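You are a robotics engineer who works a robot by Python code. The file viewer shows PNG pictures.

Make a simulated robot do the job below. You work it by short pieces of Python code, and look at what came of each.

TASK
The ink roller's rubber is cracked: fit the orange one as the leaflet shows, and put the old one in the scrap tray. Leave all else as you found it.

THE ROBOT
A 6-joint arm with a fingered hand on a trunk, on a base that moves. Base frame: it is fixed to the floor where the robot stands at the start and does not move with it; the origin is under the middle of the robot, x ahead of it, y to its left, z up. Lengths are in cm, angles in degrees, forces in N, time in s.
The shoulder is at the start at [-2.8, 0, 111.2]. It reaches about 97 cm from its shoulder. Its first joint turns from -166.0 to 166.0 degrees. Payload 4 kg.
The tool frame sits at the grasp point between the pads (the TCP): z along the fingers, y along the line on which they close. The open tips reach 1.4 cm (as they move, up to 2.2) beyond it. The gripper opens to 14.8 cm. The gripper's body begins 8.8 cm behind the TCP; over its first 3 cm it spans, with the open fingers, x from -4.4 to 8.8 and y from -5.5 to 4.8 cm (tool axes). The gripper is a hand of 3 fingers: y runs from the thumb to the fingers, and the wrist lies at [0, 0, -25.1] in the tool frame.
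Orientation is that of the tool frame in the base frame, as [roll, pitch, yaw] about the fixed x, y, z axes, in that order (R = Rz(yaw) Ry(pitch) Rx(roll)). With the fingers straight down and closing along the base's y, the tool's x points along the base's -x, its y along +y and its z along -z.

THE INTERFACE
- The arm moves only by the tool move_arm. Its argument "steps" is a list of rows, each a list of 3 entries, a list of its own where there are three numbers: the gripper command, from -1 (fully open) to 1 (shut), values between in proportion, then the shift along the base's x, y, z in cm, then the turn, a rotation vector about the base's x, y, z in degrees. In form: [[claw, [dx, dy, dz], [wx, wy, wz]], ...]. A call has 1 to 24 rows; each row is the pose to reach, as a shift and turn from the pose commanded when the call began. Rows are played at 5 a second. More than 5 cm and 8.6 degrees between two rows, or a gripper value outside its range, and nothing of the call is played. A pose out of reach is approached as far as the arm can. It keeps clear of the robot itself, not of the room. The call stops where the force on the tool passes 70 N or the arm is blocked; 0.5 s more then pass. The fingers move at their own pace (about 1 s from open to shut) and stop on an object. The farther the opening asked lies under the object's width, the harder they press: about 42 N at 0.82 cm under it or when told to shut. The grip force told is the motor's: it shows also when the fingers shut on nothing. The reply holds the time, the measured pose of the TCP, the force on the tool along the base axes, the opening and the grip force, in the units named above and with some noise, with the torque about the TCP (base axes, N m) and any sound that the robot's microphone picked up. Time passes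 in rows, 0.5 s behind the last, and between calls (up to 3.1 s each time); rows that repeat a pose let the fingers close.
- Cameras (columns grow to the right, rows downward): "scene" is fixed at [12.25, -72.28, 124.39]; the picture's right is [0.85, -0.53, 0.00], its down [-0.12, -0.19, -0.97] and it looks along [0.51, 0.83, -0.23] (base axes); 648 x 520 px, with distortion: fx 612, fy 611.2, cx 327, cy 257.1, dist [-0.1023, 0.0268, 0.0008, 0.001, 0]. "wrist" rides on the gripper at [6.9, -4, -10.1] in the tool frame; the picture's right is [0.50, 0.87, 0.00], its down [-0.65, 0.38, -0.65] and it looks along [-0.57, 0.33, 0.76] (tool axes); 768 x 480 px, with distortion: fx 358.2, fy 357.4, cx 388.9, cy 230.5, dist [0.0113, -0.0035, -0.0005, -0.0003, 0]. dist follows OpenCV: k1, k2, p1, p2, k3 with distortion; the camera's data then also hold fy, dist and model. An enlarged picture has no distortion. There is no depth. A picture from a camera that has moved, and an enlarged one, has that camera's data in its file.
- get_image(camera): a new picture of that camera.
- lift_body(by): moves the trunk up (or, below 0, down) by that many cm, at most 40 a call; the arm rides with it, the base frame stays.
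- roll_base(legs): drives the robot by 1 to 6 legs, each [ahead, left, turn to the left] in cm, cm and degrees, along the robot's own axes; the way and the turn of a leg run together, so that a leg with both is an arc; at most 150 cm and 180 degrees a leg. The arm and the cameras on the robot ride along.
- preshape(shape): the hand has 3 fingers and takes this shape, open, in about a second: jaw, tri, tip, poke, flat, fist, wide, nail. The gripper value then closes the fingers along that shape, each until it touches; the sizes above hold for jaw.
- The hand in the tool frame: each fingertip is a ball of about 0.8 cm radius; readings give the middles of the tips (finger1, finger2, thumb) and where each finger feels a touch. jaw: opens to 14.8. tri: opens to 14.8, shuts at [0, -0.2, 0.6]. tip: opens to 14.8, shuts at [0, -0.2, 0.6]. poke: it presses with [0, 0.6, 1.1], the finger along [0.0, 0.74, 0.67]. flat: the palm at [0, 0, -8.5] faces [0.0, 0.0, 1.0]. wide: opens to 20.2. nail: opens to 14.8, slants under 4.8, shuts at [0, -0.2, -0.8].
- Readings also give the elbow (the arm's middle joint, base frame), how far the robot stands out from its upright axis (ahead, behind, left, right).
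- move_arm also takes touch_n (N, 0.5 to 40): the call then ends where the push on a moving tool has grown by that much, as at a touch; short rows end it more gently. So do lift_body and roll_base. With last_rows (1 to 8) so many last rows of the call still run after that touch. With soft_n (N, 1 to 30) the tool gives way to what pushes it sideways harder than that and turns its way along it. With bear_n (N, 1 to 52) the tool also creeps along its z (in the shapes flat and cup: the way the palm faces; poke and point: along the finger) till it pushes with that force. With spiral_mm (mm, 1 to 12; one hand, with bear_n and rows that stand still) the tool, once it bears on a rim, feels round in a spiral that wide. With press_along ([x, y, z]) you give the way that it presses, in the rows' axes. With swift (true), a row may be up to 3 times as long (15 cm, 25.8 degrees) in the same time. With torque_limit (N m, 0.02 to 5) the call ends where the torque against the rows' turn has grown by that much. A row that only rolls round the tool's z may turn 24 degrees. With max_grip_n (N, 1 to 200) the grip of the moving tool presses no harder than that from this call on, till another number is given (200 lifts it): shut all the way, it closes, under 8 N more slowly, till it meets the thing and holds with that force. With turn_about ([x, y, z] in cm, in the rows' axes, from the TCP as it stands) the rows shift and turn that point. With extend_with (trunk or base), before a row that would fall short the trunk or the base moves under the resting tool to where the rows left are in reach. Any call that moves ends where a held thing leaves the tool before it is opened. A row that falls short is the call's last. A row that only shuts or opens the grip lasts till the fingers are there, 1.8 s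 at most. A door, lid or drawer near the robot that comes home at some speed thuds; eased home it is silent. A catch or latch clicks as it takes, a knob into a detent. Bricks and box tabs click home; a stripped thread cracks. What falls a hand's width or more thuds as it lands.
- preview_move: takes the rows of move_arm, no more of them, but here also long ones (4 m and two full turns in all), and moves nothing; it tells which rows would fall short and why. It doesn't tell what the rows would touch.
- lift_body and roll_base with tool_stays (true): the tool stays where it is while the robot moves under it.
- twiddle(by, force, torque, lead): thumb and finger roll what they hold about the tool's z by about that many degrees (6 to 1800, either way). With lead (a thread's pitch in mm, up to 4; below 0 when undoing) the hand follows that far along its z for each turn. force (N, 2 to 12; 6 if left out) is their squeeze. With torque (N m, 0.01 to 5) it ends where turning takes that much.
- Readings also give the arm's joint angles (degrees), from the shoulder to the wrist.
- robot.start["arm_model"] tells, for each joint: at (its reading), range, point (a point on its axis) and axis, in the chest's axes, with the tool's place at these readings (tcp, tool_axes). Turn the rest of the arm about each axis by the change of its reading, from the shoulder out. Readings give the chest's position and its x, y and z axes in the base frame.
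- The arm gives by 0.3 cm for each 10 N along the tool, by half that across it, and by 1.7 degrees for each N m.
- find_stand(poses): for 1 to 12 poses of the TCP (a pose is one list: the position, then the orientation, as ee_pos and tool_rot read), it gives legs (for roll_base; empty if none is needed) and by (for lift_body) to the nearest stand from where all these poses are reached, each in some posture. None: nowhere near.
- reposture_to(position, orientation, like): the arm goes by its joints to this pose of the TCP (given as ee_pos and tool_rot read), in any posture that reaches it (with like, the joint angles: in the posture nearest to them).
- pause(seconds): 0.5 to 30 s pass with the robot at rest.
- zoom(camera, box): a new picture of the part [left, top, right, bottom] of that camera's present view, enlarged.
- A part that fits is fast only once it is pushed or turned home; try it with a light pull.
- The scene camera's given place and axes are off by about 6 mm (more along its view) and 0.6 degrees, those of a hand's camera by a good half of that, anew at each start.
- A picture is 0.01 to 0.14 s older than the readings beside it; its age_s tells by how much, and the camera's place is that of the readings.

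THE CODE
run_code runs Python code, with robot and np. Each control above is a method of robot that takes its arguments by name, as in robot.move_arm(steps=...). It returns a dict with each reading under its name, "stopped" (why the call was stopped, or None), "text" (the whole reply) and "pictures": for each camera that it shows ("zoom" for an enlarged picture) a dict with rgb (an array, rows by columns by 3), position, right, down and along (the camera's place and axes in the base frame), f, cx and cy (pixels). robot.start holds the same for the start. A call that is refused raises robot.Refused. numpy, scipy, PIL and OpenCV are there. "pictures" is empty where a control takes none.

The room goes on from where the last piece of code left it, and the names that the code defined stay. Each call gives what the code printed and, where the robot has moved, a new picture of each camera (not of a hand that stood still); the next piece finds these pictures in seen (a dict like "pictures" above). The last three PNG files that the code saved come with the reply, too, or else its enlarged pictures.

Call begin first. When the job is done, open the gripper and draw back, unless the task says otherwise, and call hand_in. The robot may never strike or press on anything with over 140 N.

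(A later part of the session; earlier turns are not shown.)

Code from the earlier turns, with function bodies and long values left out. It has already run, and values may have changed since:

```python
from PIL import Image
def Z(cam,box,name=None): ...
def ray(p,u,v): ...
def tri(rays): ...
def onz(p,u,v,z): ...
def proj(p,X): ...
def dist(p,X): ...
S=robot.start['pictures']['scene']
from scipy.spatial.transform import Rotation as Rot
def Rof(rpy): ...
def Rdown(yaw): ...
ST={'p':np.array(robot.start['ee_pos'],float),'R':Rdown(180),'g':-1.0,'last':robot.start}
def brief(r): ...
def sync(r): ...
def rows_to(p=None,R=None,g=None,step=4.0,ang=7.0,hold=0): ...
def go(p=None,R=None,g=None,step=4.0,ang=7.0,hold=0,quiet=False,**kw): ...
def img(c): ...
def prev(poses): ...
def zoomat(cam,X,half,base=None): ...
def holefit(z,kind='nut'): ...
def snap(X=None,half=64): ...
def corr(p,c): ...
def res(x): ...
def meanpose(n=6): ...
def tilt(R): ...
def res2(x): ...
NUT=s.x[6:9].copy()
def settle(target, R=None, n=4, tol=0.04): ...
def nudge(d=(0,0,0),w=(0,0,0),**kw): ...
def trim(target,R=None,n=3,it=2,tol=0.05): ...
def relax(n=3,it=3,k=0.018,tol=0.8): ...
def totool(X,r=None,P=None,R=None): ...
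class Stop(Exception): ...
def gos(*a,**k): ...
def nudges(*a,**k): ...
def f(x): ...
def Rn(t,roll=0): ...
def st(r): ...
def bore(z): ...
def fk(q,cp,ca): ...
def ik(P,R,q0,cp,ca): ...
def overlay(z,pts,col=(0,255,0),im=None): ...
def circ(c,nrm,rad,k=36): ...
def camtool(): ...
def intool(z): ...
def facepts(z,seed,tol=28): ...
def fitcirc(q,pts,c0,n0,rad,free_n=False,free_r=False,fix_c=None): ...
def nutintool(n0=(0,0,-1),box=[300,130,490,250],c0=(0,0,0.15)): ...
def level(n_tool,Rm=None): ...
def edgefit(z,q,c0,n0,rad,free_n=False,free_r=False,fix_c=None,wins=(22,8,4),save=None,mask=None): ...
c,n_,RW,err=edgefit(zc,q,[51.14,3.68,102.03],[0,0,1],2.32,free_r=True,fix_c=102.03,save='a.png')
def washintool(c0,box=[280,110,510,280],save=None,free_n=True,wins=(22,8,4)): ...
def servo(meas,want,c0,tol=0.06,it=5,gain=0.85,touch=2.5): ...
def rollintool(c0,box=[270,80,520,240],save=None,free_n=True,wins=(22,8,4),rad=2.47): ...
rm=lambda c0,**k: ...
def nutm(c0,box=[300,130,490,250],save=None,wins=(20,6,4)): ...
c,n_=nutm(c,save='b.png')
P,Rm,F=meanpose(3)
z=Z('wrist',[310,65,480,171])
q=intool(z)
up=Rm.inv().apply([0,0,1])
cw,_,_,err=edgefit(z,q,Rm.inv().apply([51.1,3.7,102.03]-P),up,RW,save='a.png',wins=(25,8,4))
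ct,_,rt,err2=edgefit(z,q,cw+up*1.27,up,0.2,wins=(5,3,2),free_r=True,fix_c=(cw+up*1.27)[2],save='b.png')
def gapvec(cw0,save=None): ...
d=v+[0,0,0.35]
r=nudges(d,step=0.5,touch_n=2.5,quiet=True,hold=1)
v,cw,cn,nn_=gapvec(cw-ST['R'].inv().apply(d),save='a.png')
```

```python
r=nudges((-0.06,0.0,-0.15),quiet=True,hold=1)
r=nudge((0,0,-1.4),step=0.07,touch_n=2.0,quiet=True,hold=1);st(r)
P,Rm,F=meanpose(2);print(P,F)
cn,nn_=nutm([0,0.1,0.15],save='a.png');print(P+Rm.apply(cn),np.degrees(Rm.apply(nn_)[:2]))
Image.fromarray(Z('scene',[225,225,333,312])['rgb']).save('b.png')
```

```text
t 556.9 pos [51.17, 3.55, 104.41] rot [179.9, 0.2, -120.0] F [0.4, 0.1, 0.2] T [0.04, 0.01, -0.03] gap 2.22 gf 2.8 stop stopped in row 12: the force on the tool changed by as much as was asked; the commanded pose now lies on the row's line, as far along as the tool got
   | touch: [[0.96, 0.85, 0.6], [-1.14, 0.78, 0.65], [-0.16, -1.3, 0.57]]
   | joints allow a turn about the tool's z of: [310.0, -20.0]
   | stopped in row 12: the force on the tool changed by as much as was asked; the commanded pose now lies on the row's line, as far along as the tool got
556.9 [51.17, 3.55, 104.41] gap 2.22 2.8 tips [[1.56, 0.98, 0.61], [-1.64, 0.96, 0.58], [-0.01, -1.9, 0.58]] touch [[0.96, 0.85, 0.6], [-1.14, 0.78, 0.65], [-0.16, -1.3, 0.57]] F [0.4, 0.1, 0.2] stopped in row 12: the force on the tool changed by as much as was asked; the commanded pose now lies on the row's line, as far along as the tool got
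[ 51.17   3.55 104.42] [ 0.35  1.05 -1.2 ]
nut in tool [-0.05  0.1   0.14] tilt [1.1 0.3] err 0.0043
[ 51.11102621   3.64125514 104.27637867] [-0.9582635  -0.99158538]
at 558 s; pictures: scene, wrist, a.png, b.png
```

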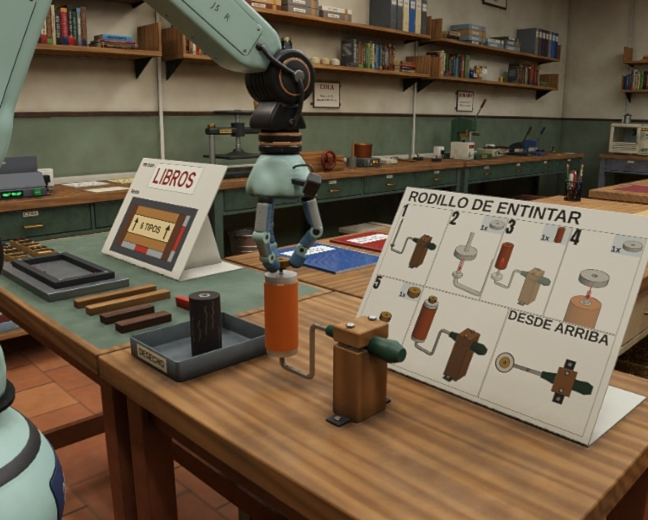

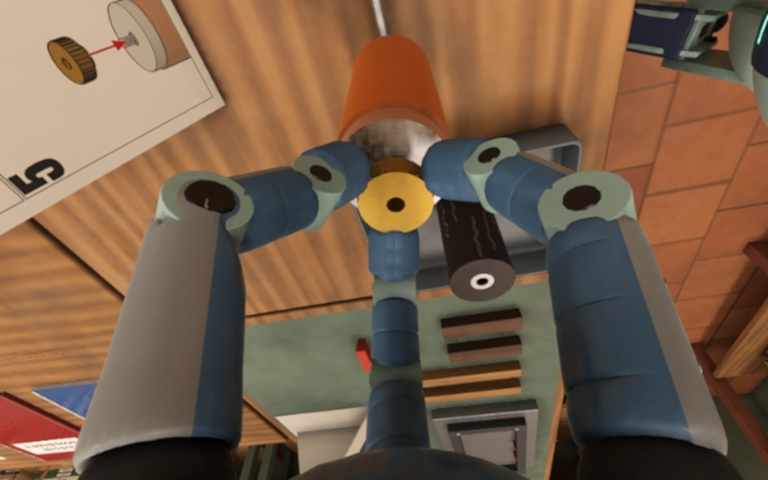

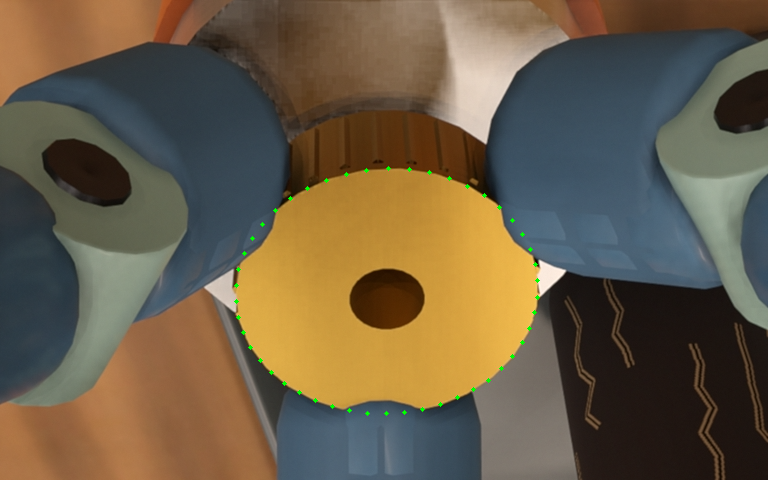

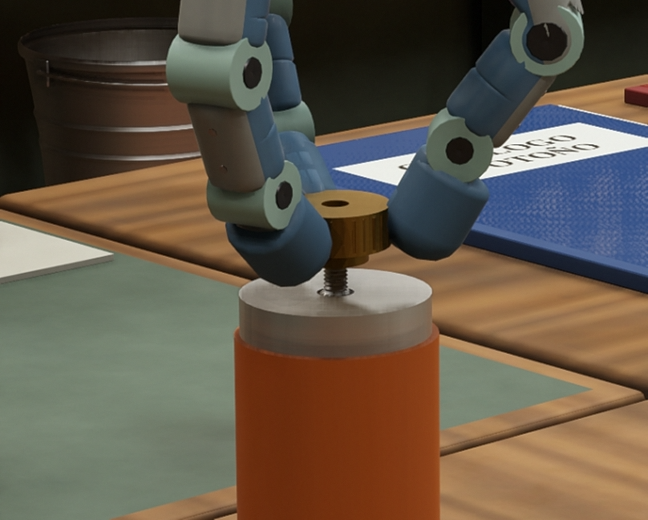

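```python
r=nudges((0.0,0.06,0),quiet=True,hold=2);st(r)
r=nudge((0,0,-0.6),step=0.05,touch_n=2.5,quiet=True,hold=1);st(r)
P,Rm,F=meanpose(2);print(P,F)
cn,nn_=nutm([0,0.1,0.15],save='a.png');print(P+Rm.apply(cn),np.degrees(Rm.apply(nn_)[:2]))
Image.fromarray(Z('scene',[225,225,333,312])['rgb']).save('b.png')
```

```text
558.6 [51.17, 3.55, 104.42] gap 2.22 3.4 tips [[1.56, 0.98, 0.61], [-1.64, 0.96, 0.58], [-0.01, -1.9, 0.58]] touch [[1.02, 0.86, 0.64], [-1.15, 0.66, 0.54], [-0.2, -1.32, 0.64]] F [0.24, 0.58, -1.0] None
t 561.0 pos [51.19, 3.65, 103.99] rot [-180.0, 0.2, -120.0] F [1.7, 1.0, 1.2] T [-0.03, 0.0, 0.02] gap 2.12 gf 3.5 stop stopped in row 9: the force on the tool changed by as much as was asked; the commanded pose now lies on the row's line, as far along as the tool got
   | touch: [[1.03, 0.85, 0.55], [-1.2, 0.72, 0.57], [-0.22, -1.15, 0.69]]
   | joints allow a turn about the tool's z of: [310.0, -20.0]
   | stopped in row 9: the force on the tool changed by as much as was asked; the commanded pose now lies on the row's line, as far along as the tool got
561.0 [51.19, 3.65, 103.99] gap 2.12 3.5 tips [[1.54, 0.88, 0.65], [-1.69, 0.96, 0.67], [0.0, -1.84, 0.55]] touch [[1.03, 0.85, 0.55], [-1.2, 0.72, 0.57], [-0.22, -1.15, 0.69]] F [1.7, 1.0, 1.2] stopped in row 9: the force on the tool changed by as much as was asked; the commanded pose now lies on the row's line, as far along as the tool got
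[ 51.185   3.655 103.975] [1.15 1.   1.3 ]
nut in tool [-0.09  0.08  0.1 ] tilt [-0.2  0.2] err 0.0046
[ 51.15698401   3.77541958 103.87632271] [-0.14121388  0.14992117]
at 562 s; pictures: scene, wrist, a.png, b.png
```

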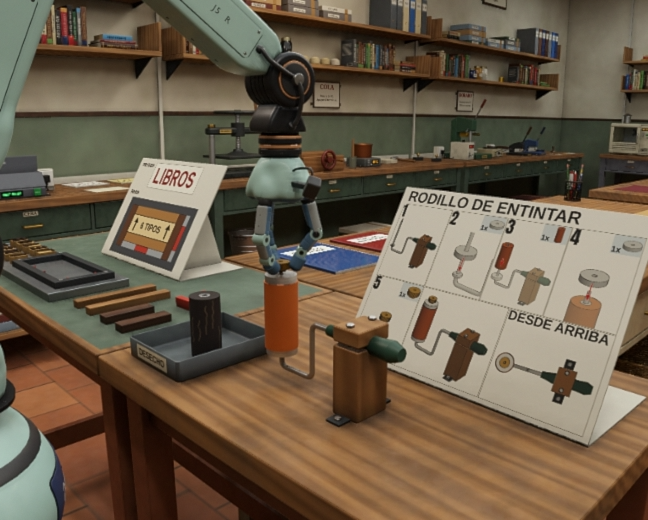

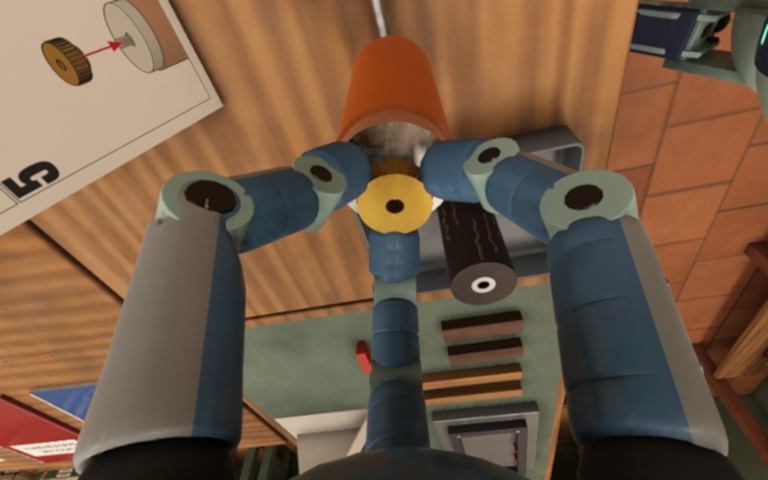

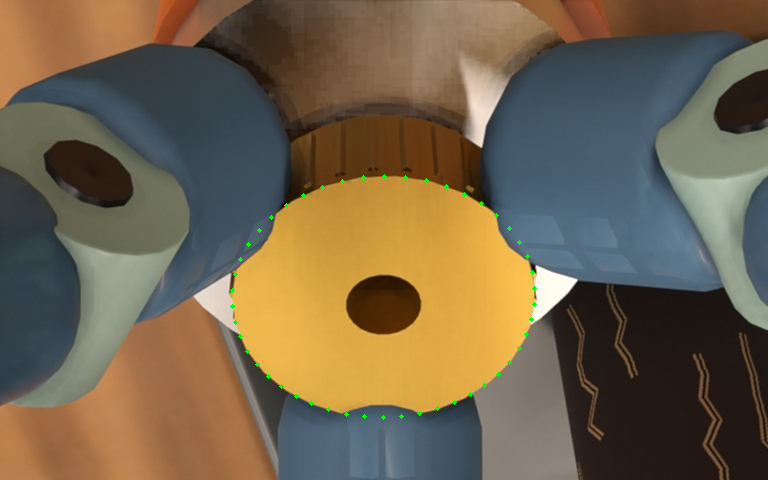

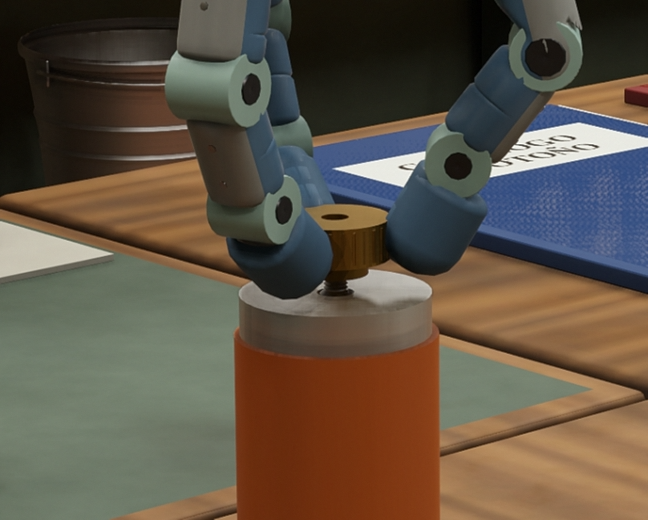

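```python
for i in range(5):
    cn,nn_=nutm([0,0.1,0.12])
    off=ST['R'].apply([cn[0],cn[1],0])*0.6
    Rz=Rot.from_rotvec([0,0,-60],degrees=True)
    d=off-Rz.apply(off)+[0,0,-0.0167]
    r=nudge(d,(0,0,-60),ang=7.6,quiet=True,hold=2,torque_limit=0.15);st(r);print('   T',r['ft_torque'],r['tool_rot'])
    if r['stopped']: break
    F=np.array(r['mean force'])
    corrn=np.r_[F[:2]*0.02,(F[2]-1.0)*0.02]
    if np.abs(F[:2]).max()>1.2 or abs(F[2]-1)>1.5: nudges(corrn,quiet=True)
Image.fromarray(Z('scene',[225,225,333,312])['rgb']).save('b.png')
cn,nn_=nutm([0,0.1,0.12],save='a.png')
```

```text
nut in tool [-0.09  0.09  0.1 ] tilt [-0.2  0.2] err 0.0046
564.1 [51.05, 3.59, 104.02] gap 2.22 3.4 tips [[1.61, 0.91, 0.63], [-1.69, 0.96, 0.67], [0.0, -1.84, 0.55]] touch [[1.1, 0.88, 0.55], [-1.19, 0.67, 0.56], [-0.19, -1.19, 0.62]] F [-0.09, 1.04, -0.26] None
   T [0.02, 0.05, 0.01] [-179.8, 0.3, -179.8]
nut in tool [-0.07  0.11  0.14] tilt [-0.4  0.1] err 0.0047
566.4 [50.9, 3.59, 104.02] gap 2.34 4.8 tips [[1.54, 0.97, 0.61], [-1.69, 0.96, 0.67], [-0.01, -1.78, 0.53]] touch [[0.98, 0.99, 0.59], [-1.15, 0.65, 0.68], [-0.08, -1.23, 0.47]] F [0.52, 2.5, -0.3] None
   T [0.03, -0.01, 0.0] [179.9, -0.1, 120.0]
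nut in tool [-0.07  0.15  0.15] tilt [-0.2  0. ] err 0.005
569.5 [51.11, 3.76, 103.82] gap 2.22 3.7 tips [[1.54, 0.97, 0.61], [-1.69, 0.96, 0.67], [0.02, -1.86, 0.56]] touch [[1.02, 0.75, 0.61], [-1.23, 0.57, 0.6], [-0.12, -1.2, 0.58]] F [0.95, 0.39, 2.26] None
   T [-0.01, -0.05, 0.03] [-179.9, 0.0, 60.3]
nut in tool [-0.06  0.08  0.1 ] tilt [-0.2  0.1] err 0.0047
571.6 [51.24, 3.77, 104.01] gap 2.19 4.9 tips [[1.68, 0.9, 0.55], [-1.55, 0.93, 0.63], [0.02, -1.86, 0.56]] touch [[1.13, 0.78, 0.56], [-1.1, 0.62, 0.65], [-0.06, -1.34, 0.59]] F [2.18, 0.82, 0.17] None
   T [0.04, -0.03, 0.02] [-179.8, 0.1, 0.0]
nut in tool [-0.05  0.08  0.1 ] tilt [-0.2 -0.1] err 0.0047
574.0 [51.19, 3.58, 103.89] gap 2.3 5.2 tips [[1.6, 0.83, 0.5], [-1.7, 0.93, 0.58], [0.02, -1.86, 0.56]] touch [[1.02, 0.82, 0.46], [-1.24, 0.55, 0.6], [-0.06, -1.2, 0.61]] F [0.52, -0.72, 0.2] None
   T [0.0, 0.0, 0.01] [-179.7, 0.2, -60.0]
nut in tool [-0.06  0.07  0.09] tilt [-0.4  0. ] err 0.0045
at 574 s; pictures: scene, wrist, b.png, a.png
```

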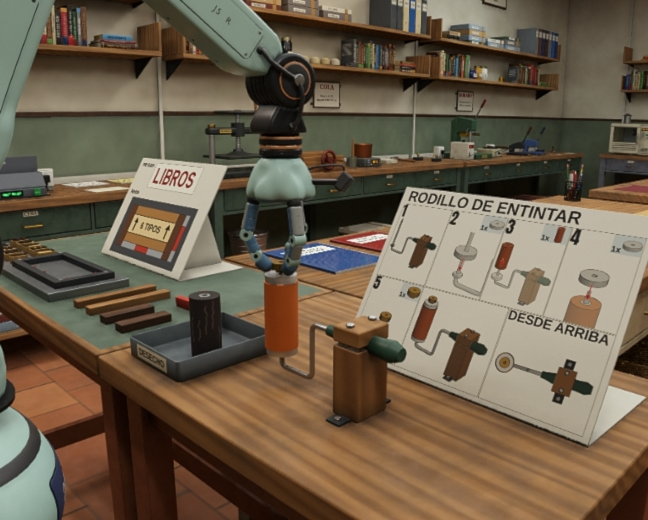

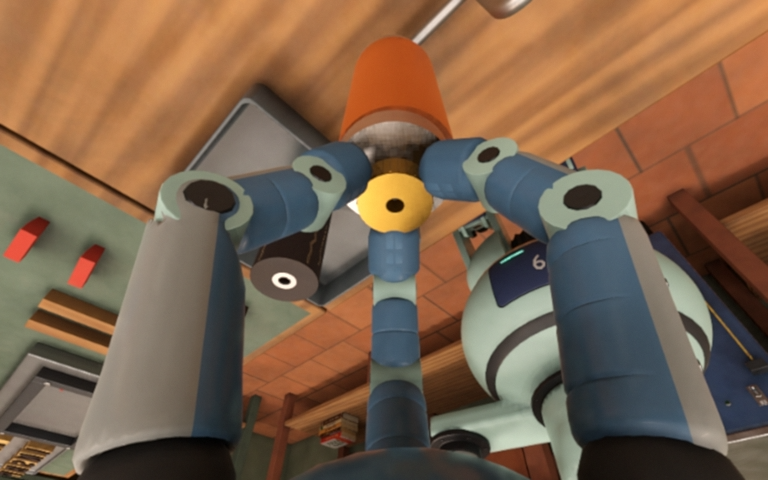

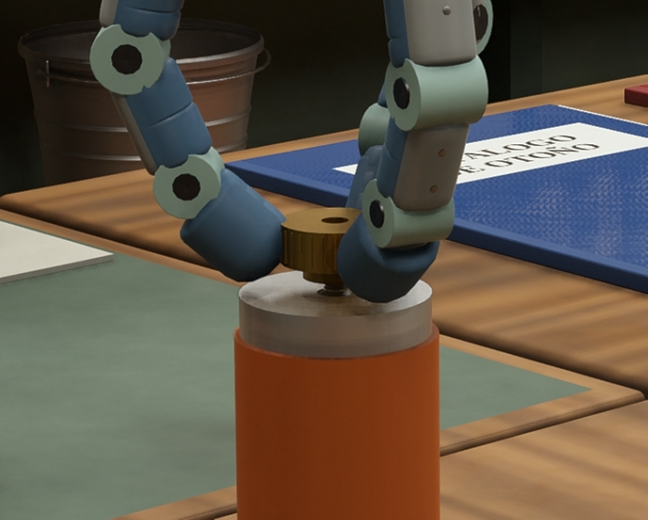

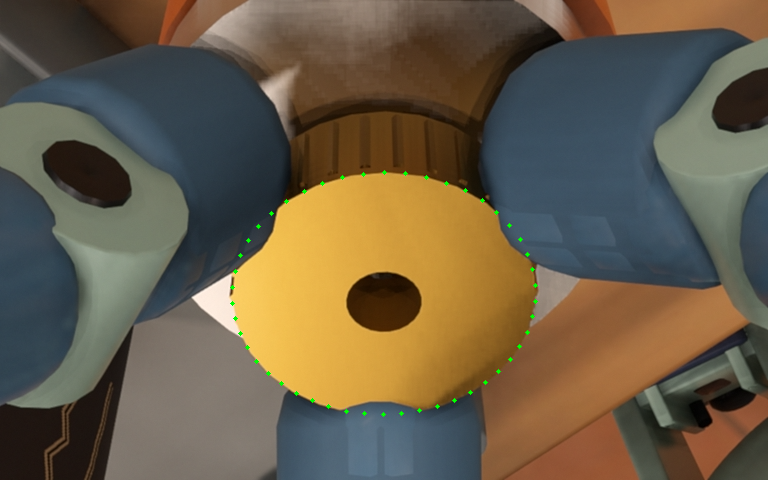

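```python
def regrip(force,yaw=240):
    r=gos(g=0.48,hold=2,quiet=True)
    y0=ST['R'].as_euler('xyz',degrees=True)[2]
    j=r['joint angles'][6]; total=j-(-84.3-(yaw-180))
    k=int(np.ceil(abs(total)/150))
    for i in range(k): r=nudges(w=(0,0,total/k),ang=7.9,quiet=True)
    r=robot.pause(seconds=0.5)
    c,n_=servo(nutm,[-0.05,0.07,0.17],[0,0.05,0.15],tol=0.07,it=3,touch=3)
    r=gos(g=1.0,hold=4,max_grip_n=force,quiet=True);st(r)
    return r
def stroke(n=5,lim=0.12,deg=60):
    for i in range(n):
        off=ST['R'].apply([-0.04,0.06,0]);Rz=Rot.from_rotvec([0,0,-deg],degrees=True)
        d=off-Rz.apply(off)+[0,0,-deg/3600]
        r=nudge(d,(0,0,-deg),ang=7.6,quiet=True,hold=2,torque_limit=lim)
        F=np.array(r.get('mean force',r['force']));print('  ',r['ee_pos'],round(r['tool_rot'][2]),'F',F,'Tz',r['ft_torque'][2],r['stopped'])
        if r['stopped']: return r
        if np.abs(F).max()>1.5: nudges(np.r_[F[:2]*0.02,(F[2]-0.3)*0.02],quiet=True)
    return r
for k in range(2):
    regrip(6)
    r=stroke()
    Image.fromarray(Z('scene',[225,225,333,312])['rgb']).save('ab'[k]+'.png')
    if r['stopped']: break
```

```text
nut in tool [0.1  0.04 0.09] tilt [-0.2  0.3] err 0.0038
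nut in tool [0.   0.03 0.09] tilt [-0.2  0.3] err 0.0039
nut in tool [-0.01  0.04  0.19] tilt [-0.3  0.3] err 0.004
587.3 [51.09, 3.63, 103.94] gap 2.3 6.2 tips [[1.6, 1.01, 0.51], [-1.7, 0.99, 0.48], [-0.04, -1.82, 0.65]] touch [[1.24, 0.62, 0.62], [-1.2, 0.59, 0.46], [-0.06, -1.22, 0.64]] F [0.08, 0.23, 0.04] None
   [51.07, 3.64, 103.96] 179 F [ 0.93  2.33 -0.03] Tz 0.04 None
   [51.25, 3.66, 103.87] 120 F [0.09 0.53 0.43] Tz 0.0 None
   [51.29, 3.68, 103.86] 60 F [-0.1  -0.24 -0.07] Tz 0.05 None
   [51.3, 3.66, 103.84] -1 F [0.06 0.25 0.01] Tz 0.04 None
   [51.04, 3.63, 103.97] -60 F [-1.16  0.09 -0.04] Tz 0.03 None
nut in tool [-0.01  0.13  0.19] tilt [-0.2  0.4] err 0.0039
610.6 [51.27, 3.66, 103.92] gap 2.33 3.8 tips [[1.64, 0.95, 0.64], [-1.7, 0.87, 0.57], [-0.03, -1.91, 0.65]] touch [[1.16, 0.66, 0.65], [-1.09, 0.71, 0.65], [0.0, -1.35, 0.65]] F [-0.09, 0.52, 0.23] None
   [51.11, 3.75, 103.83] 180 F [-1.26 -2.13 -0.06] Tz 0.03 None
   [51.06, 3.75, 103.85] 120 F [-0.64 -1.35  0.08] Tz 0.04 None
   [51.06, 3.8, 103.82] 59 F [-0.46  0.65  0.36] Tz 0.02 None
   [51.2, 3.82, 103.83] 0 F [ 0.3  -0.44 -0.6 ] Tz 0.05 None
   [51.18, 3.67, 103.74] -61 F [ 0.15 -0.4   0.38] Tz 0.03 None
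at 622 s; pictures: scene, wrist, a.png, b.png
```

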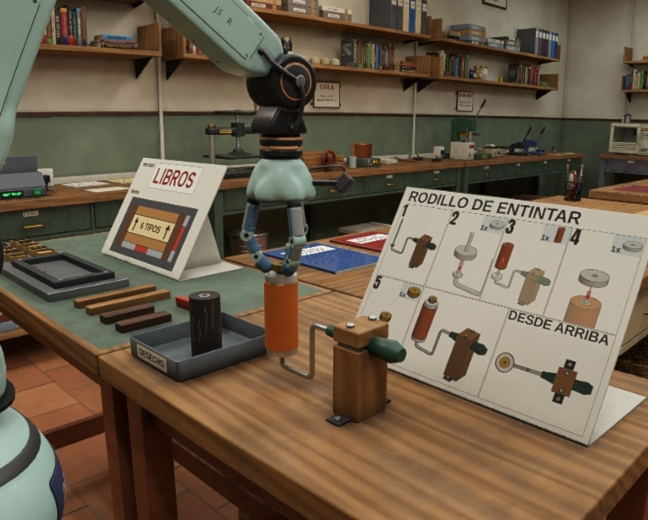

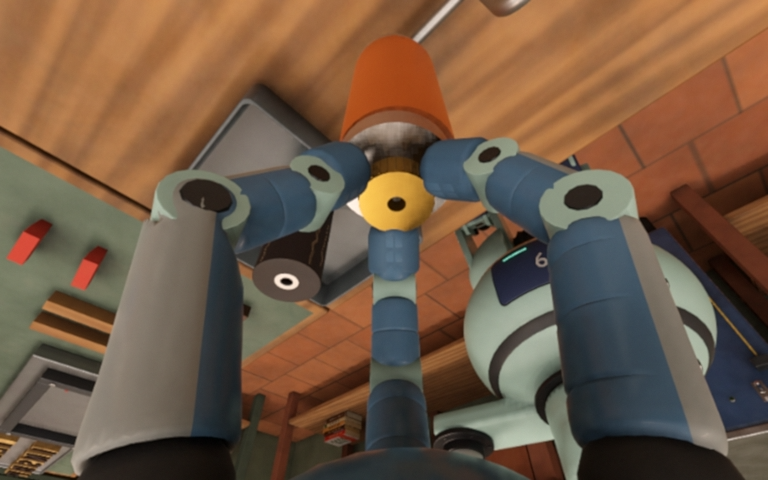

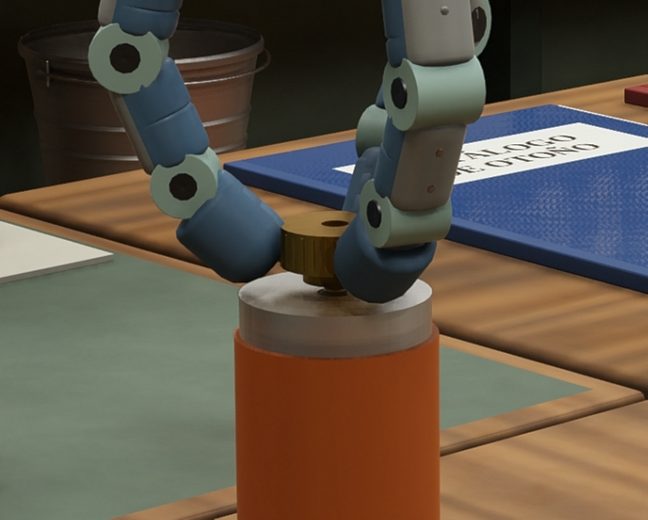

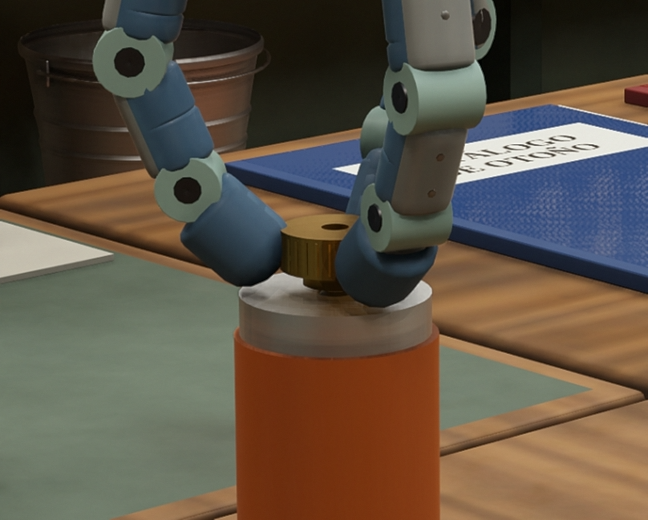

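```python
for k in range(2):
    regrip(12)
    r=stroke(lim=0.12)
    Image.fromarray(Z('scene',[225,225,333,312])['rgb']).save('ab'[k]+'.png')
    if r['stopped']: break
r=robot.pause(seconds=1);st(r);print(r['ft_torque'],r['joint angles'])
```

```text
nut in tool [0.   0.11 0.19] tilt [-0.1  0.2] err 0.0042
634.4 [51.31, 3.62, 103.82] gap 2.29 8.5 tips [[1.59, 0.95, 0.63], [-1.62, 0.95, 0.53], [-0.03, -1.83, 0.47]] touch [[1.15, 0.69, 0.6], [-1.19, 0.62, 0.53], [0.0, -1.13, 0.5]] F [-0.61, -0.1, 0.31] None
   [51.01, 3.72, 103.76] 179 F [-0.52 -0.43  0.1 ] Tz 0.02 None
   [51.04, 3.76, 103.75] 120 F [0.13 0.4  0.09] Tz 0.02 None
   [51.09, 3.97, 103.8] 59 F [ 1.14 -1.61  0.1 ] Tz 0.01 None
   [51.22, 3.75, 103.7] 0 F [-0.86 -2.13 -0.19] Tz 0.04 None
   [51.26, 3.62, 103.77] -60 F [-0.31 -1.09  0.31] Tz 0.02 None
nut in tool [-0.03  0.16  0.16] tilt [0.2 0.1] err 0.0042
nut in tool [-0.03  0.06  0.15] tilt [0.1 0. ] err 0.0043
660.6 [51.16, 3.67, 103.62] gap 2.16 8.3 tips [[1.63, 0.89, 0.63], [-1.77, 0.99, 0.59], [0.04, -1.8, 0.56]] touch [[1.06, 0.59, 0.6], [-1.25, 0.74, 0.71], [0.1, -1.28, 0.54]] F [-0.17, 0.29, 0.0] None
   [51.14, 3.7, 103.56] 180 F [ 2.02 -1.07  0.17] Tz 0.02 None
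   [51.15, 3.7, 103.53] 120 F [ 0.79 -2.23  0.14] Tz 0.01 None
   [51.17, 3.72, 103.54] 60 F [-1.85 -2.38  0.21] Tz -0.01 None
   [51.15, 3.74, 103.54] 0 F [-3.61  1.62  0.01] Tz 0.11 None
t 672.4 pos [51.38, 3.58, 103.62] rot [180.0, 0.4, -45.5] F [1.0, -1.6, -0.4] T [0.04, 0.04, 0.28] gap 2.13 gf 12.3 stop stopped in row 7: the torque grew by the amount asked; the commanded pose is now the measured one
   | touch: [[1.11, 0.4, 0.51], [-1.21, 0.72, 0.53], [-0.06, -1.23, 0.46]]
   | joints allow a turn about the tool's z of: [30.0, -310.0]
   | stopped in row 7: the torque grew by the amount asked; the commanded pose is now the measured one
   [51.38, 3.58, 103.62] -46 F [ 1.  -1.6 -0.4] Tz 0.28 stopped in row 7: the torque grew by the amount asked; the commanded pose is now the measured one
673.4 [51.36, 3.58, 103.62] gap 2.16 11.8 tips [[1.5, 0.4, 0.6], [-1.61, 1.09, 0.61], [-0.01, -1.74, 0.49]] touch [[1.03, 0.41, 0.57], [-1.34, 0.83, 0.64], [0.03, -1.19, 0.49]] F [2.46, -1.17, 0.12] None
[-0.02, 0.01, 0.28] [-4.7, 6.2, 0.0, 112.5, -0.6, 53.1, 140.8]
at 673 s; pictures: scene, wrist, a.png, b.png
```

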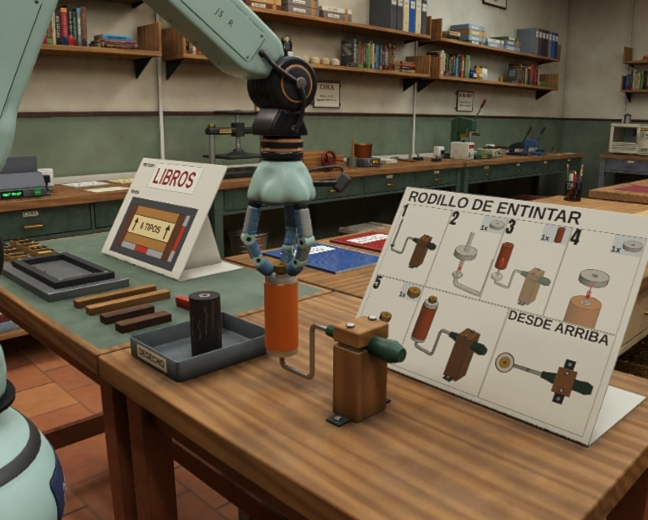

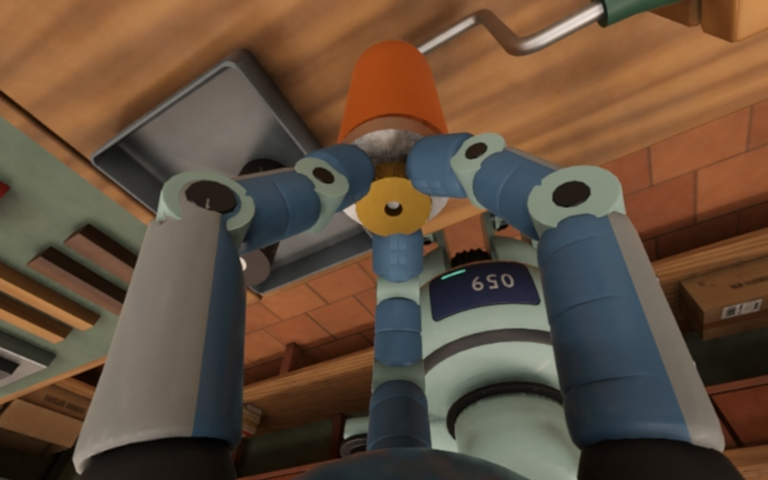

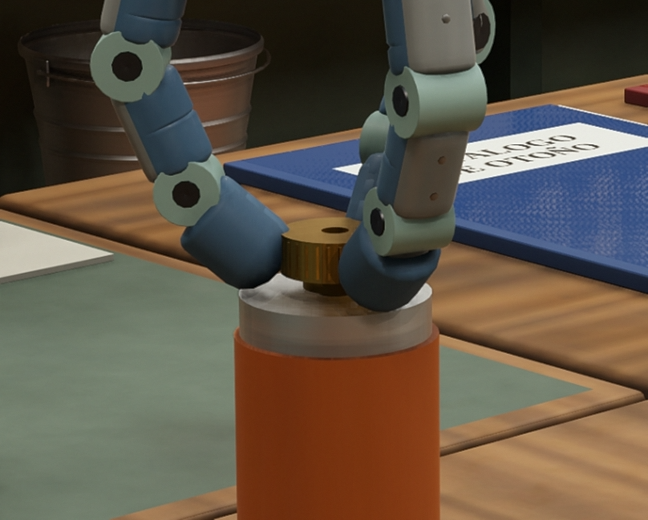

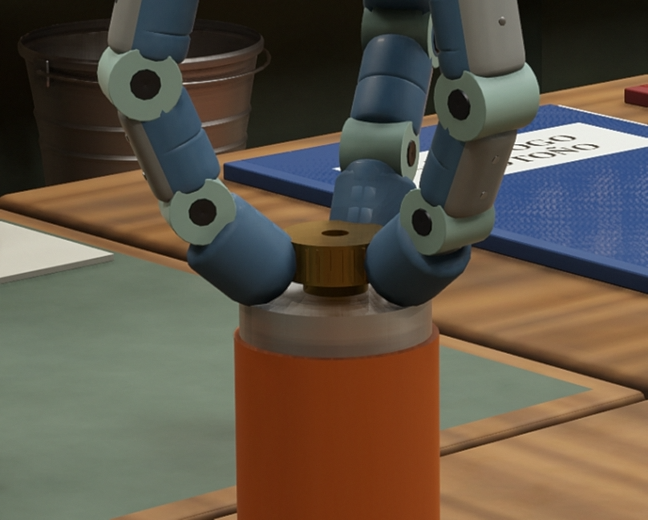

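```python
def tz(n=4):
    T=[robot.pause(seconds=0.5)['ft_torque'][2] for i in range(n)];return np.mean(T)
print(tz())
for i in range(3):
    r=nudge(w=(0,0,-4),quiet=True,hold=1,torque_limit=0.12);t=tz(3);print(r['tool_rot'],r['force'],round(t,3),r['stopped'])
    if t>0.31 or r['stopped']: break
r=gos(g=0.35,hold=2,quiet=True);st(r);print(r['text'])
r=nudges((0,0,6),step=1.0,quiet=True)
r=nudges(w=(0,0,115),ang=7.9,quiet=True)
r=nudges(w=(0,0,115),ang=7.9,quiet=True)
zw=zoomat('wrist',NUT,80)
za=Z('scene',[225,225,333,312]);zb=Z('scene',[215,255,365,395])
```

```text
0.265
[180.0, 0.2, -49.2] [3.1, -1.2, -0.1] 0.353 None
679.4 [51.21, 3.63, 103.49] gap 4.82 0.0 tips [[2.7, 1.54, 0.64], [-2.71, 1.63, 0.55], [0.02, -3.18, 0.6]] touch None F [0.67, -0.02, 0.02] None
time: 679.4
ee_pos: [51.21, 3.63, 103.49]
tool_rot: [179.9, 0.2, -49.8]
force: [-0.5, 0.6, 0.3]
mean force: [0.67, -0.02, 0.02]
ft_torque: [-0.01, 0.01, -0.01]
finger_gap: 4.82
finger_force: 0.0
shape: tip
fingertips: [[2.7, 1.54, 0.64], [-2.71, 1.63, 0.55], [0.02, -3.18, 0.6]]
joint angles: [-4.8, 6.1, 0.0, 112.6, -0.6, 53.0, 145.2]
elbow: [21.58, 0.66, 146.31]
joints allow a turn about the tool's z of: [20.0, -310.0]
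trunk travel left (down, up): [-26.2, 5.5]
robot x, y, heading: [11.25, -0.16, 0.4]
stands out: [50.3, 28.6, 33.5, 26.0]
chest position: [5.57, 0.06, 111.6]
chest axes: [[0.9895, 0.0054, -0.1447], [-0.0055, 1.0, 0.0], [0.1447, 0.0008, 0.9895]]
at 688 s; pictures: scene, wrist, 788_zoom.png, 789_zoom.png, 790_zoom.png
```

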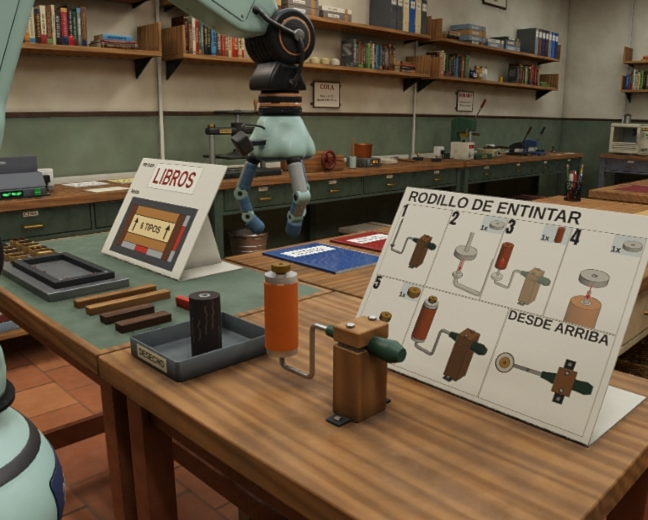

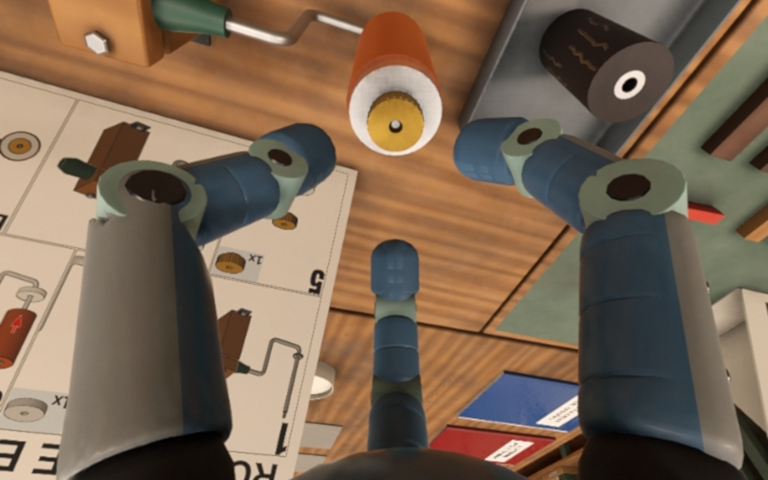

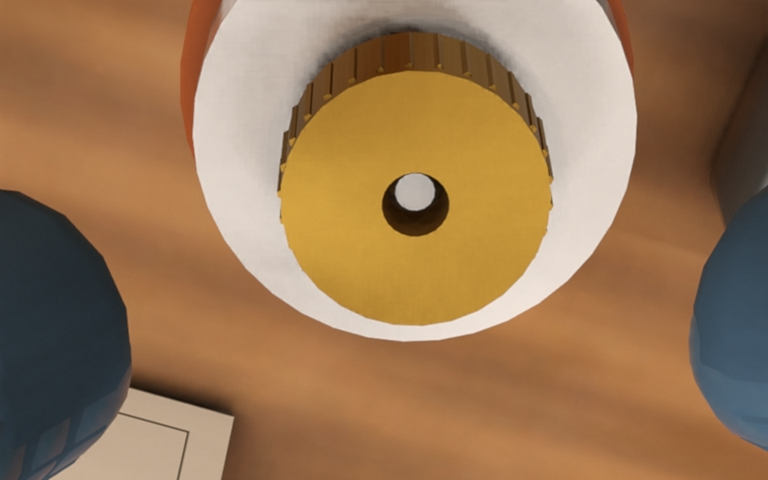

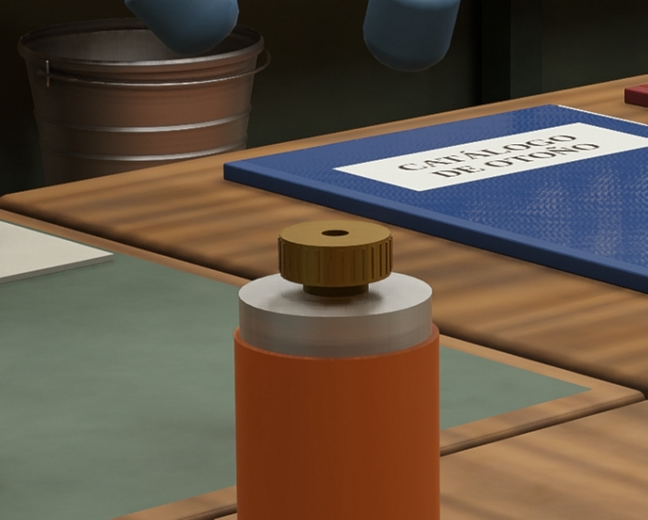

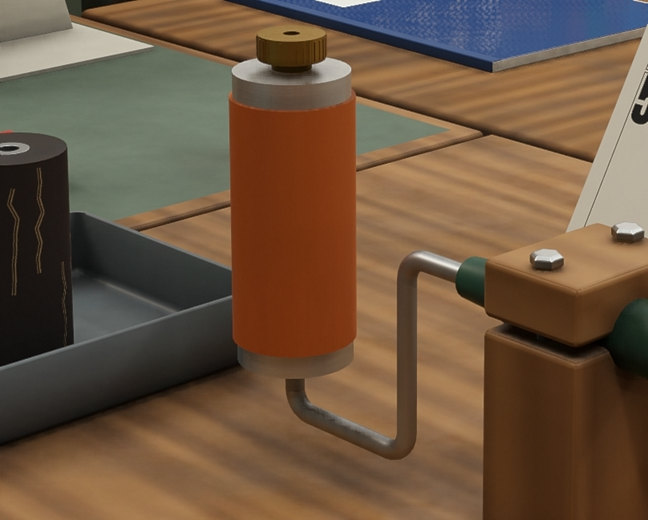

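```python
r=gos([49,0,119],Rdown(180),g=-1.0,quiet=True)
r=gos([42,-27,123.5],Rdown(180),quiet=True)
r=robot.roll_base(legs=[[-11,0,0]]);brief(r);sync(r)
r=robot.pause(seconds=3)
E=img('scene')
Image.fromarray(np.hstack([S['rgb'],E['rgb']])).save('a.png')
Image.fromarray(Z('scene',[115,250,415,440])['rgb']).save('b.png')
```

```text
t 692.3 pos [30.61, -27.0, 123.36] rot [-179.8, -0.1, 179.6] F [0.6, 0.3, 0.0] T [-0.04, 0.03, 0.01] gap 14.78 gf 0.1 stop None
at 695 s; pictures: scene, wrist, a.png, b.png
```

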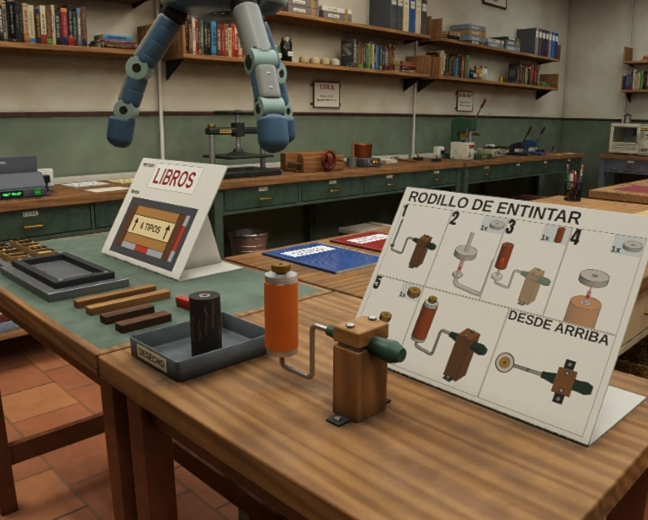

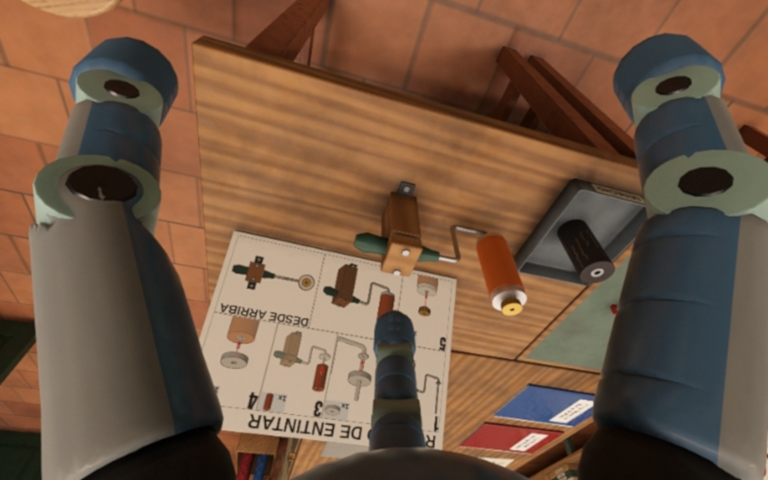

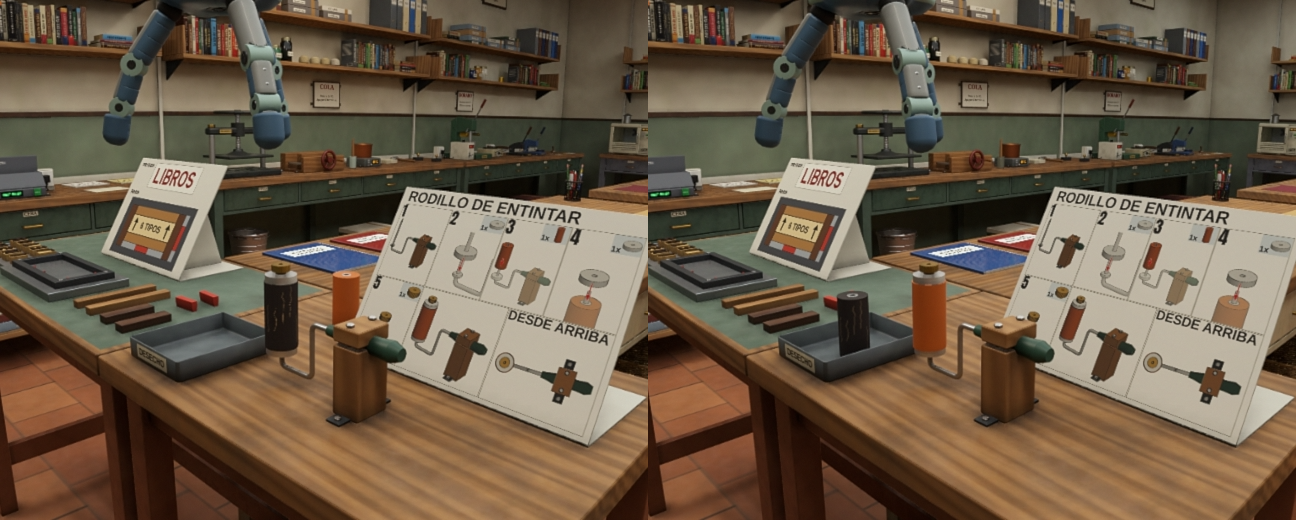

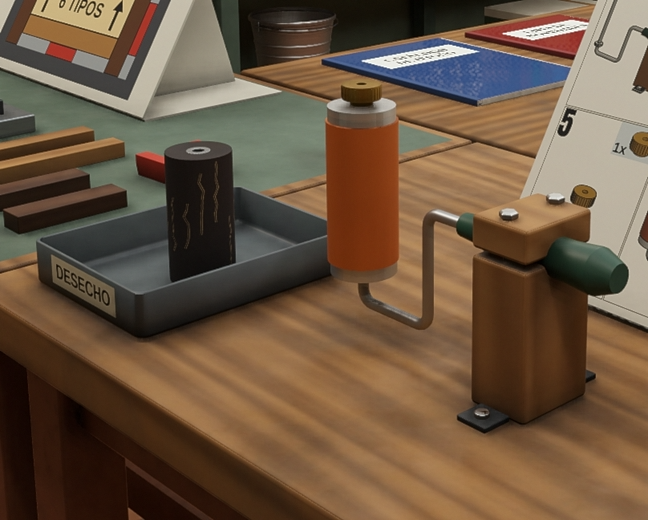

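Request:
hand_in()

```text
Handed in.
```

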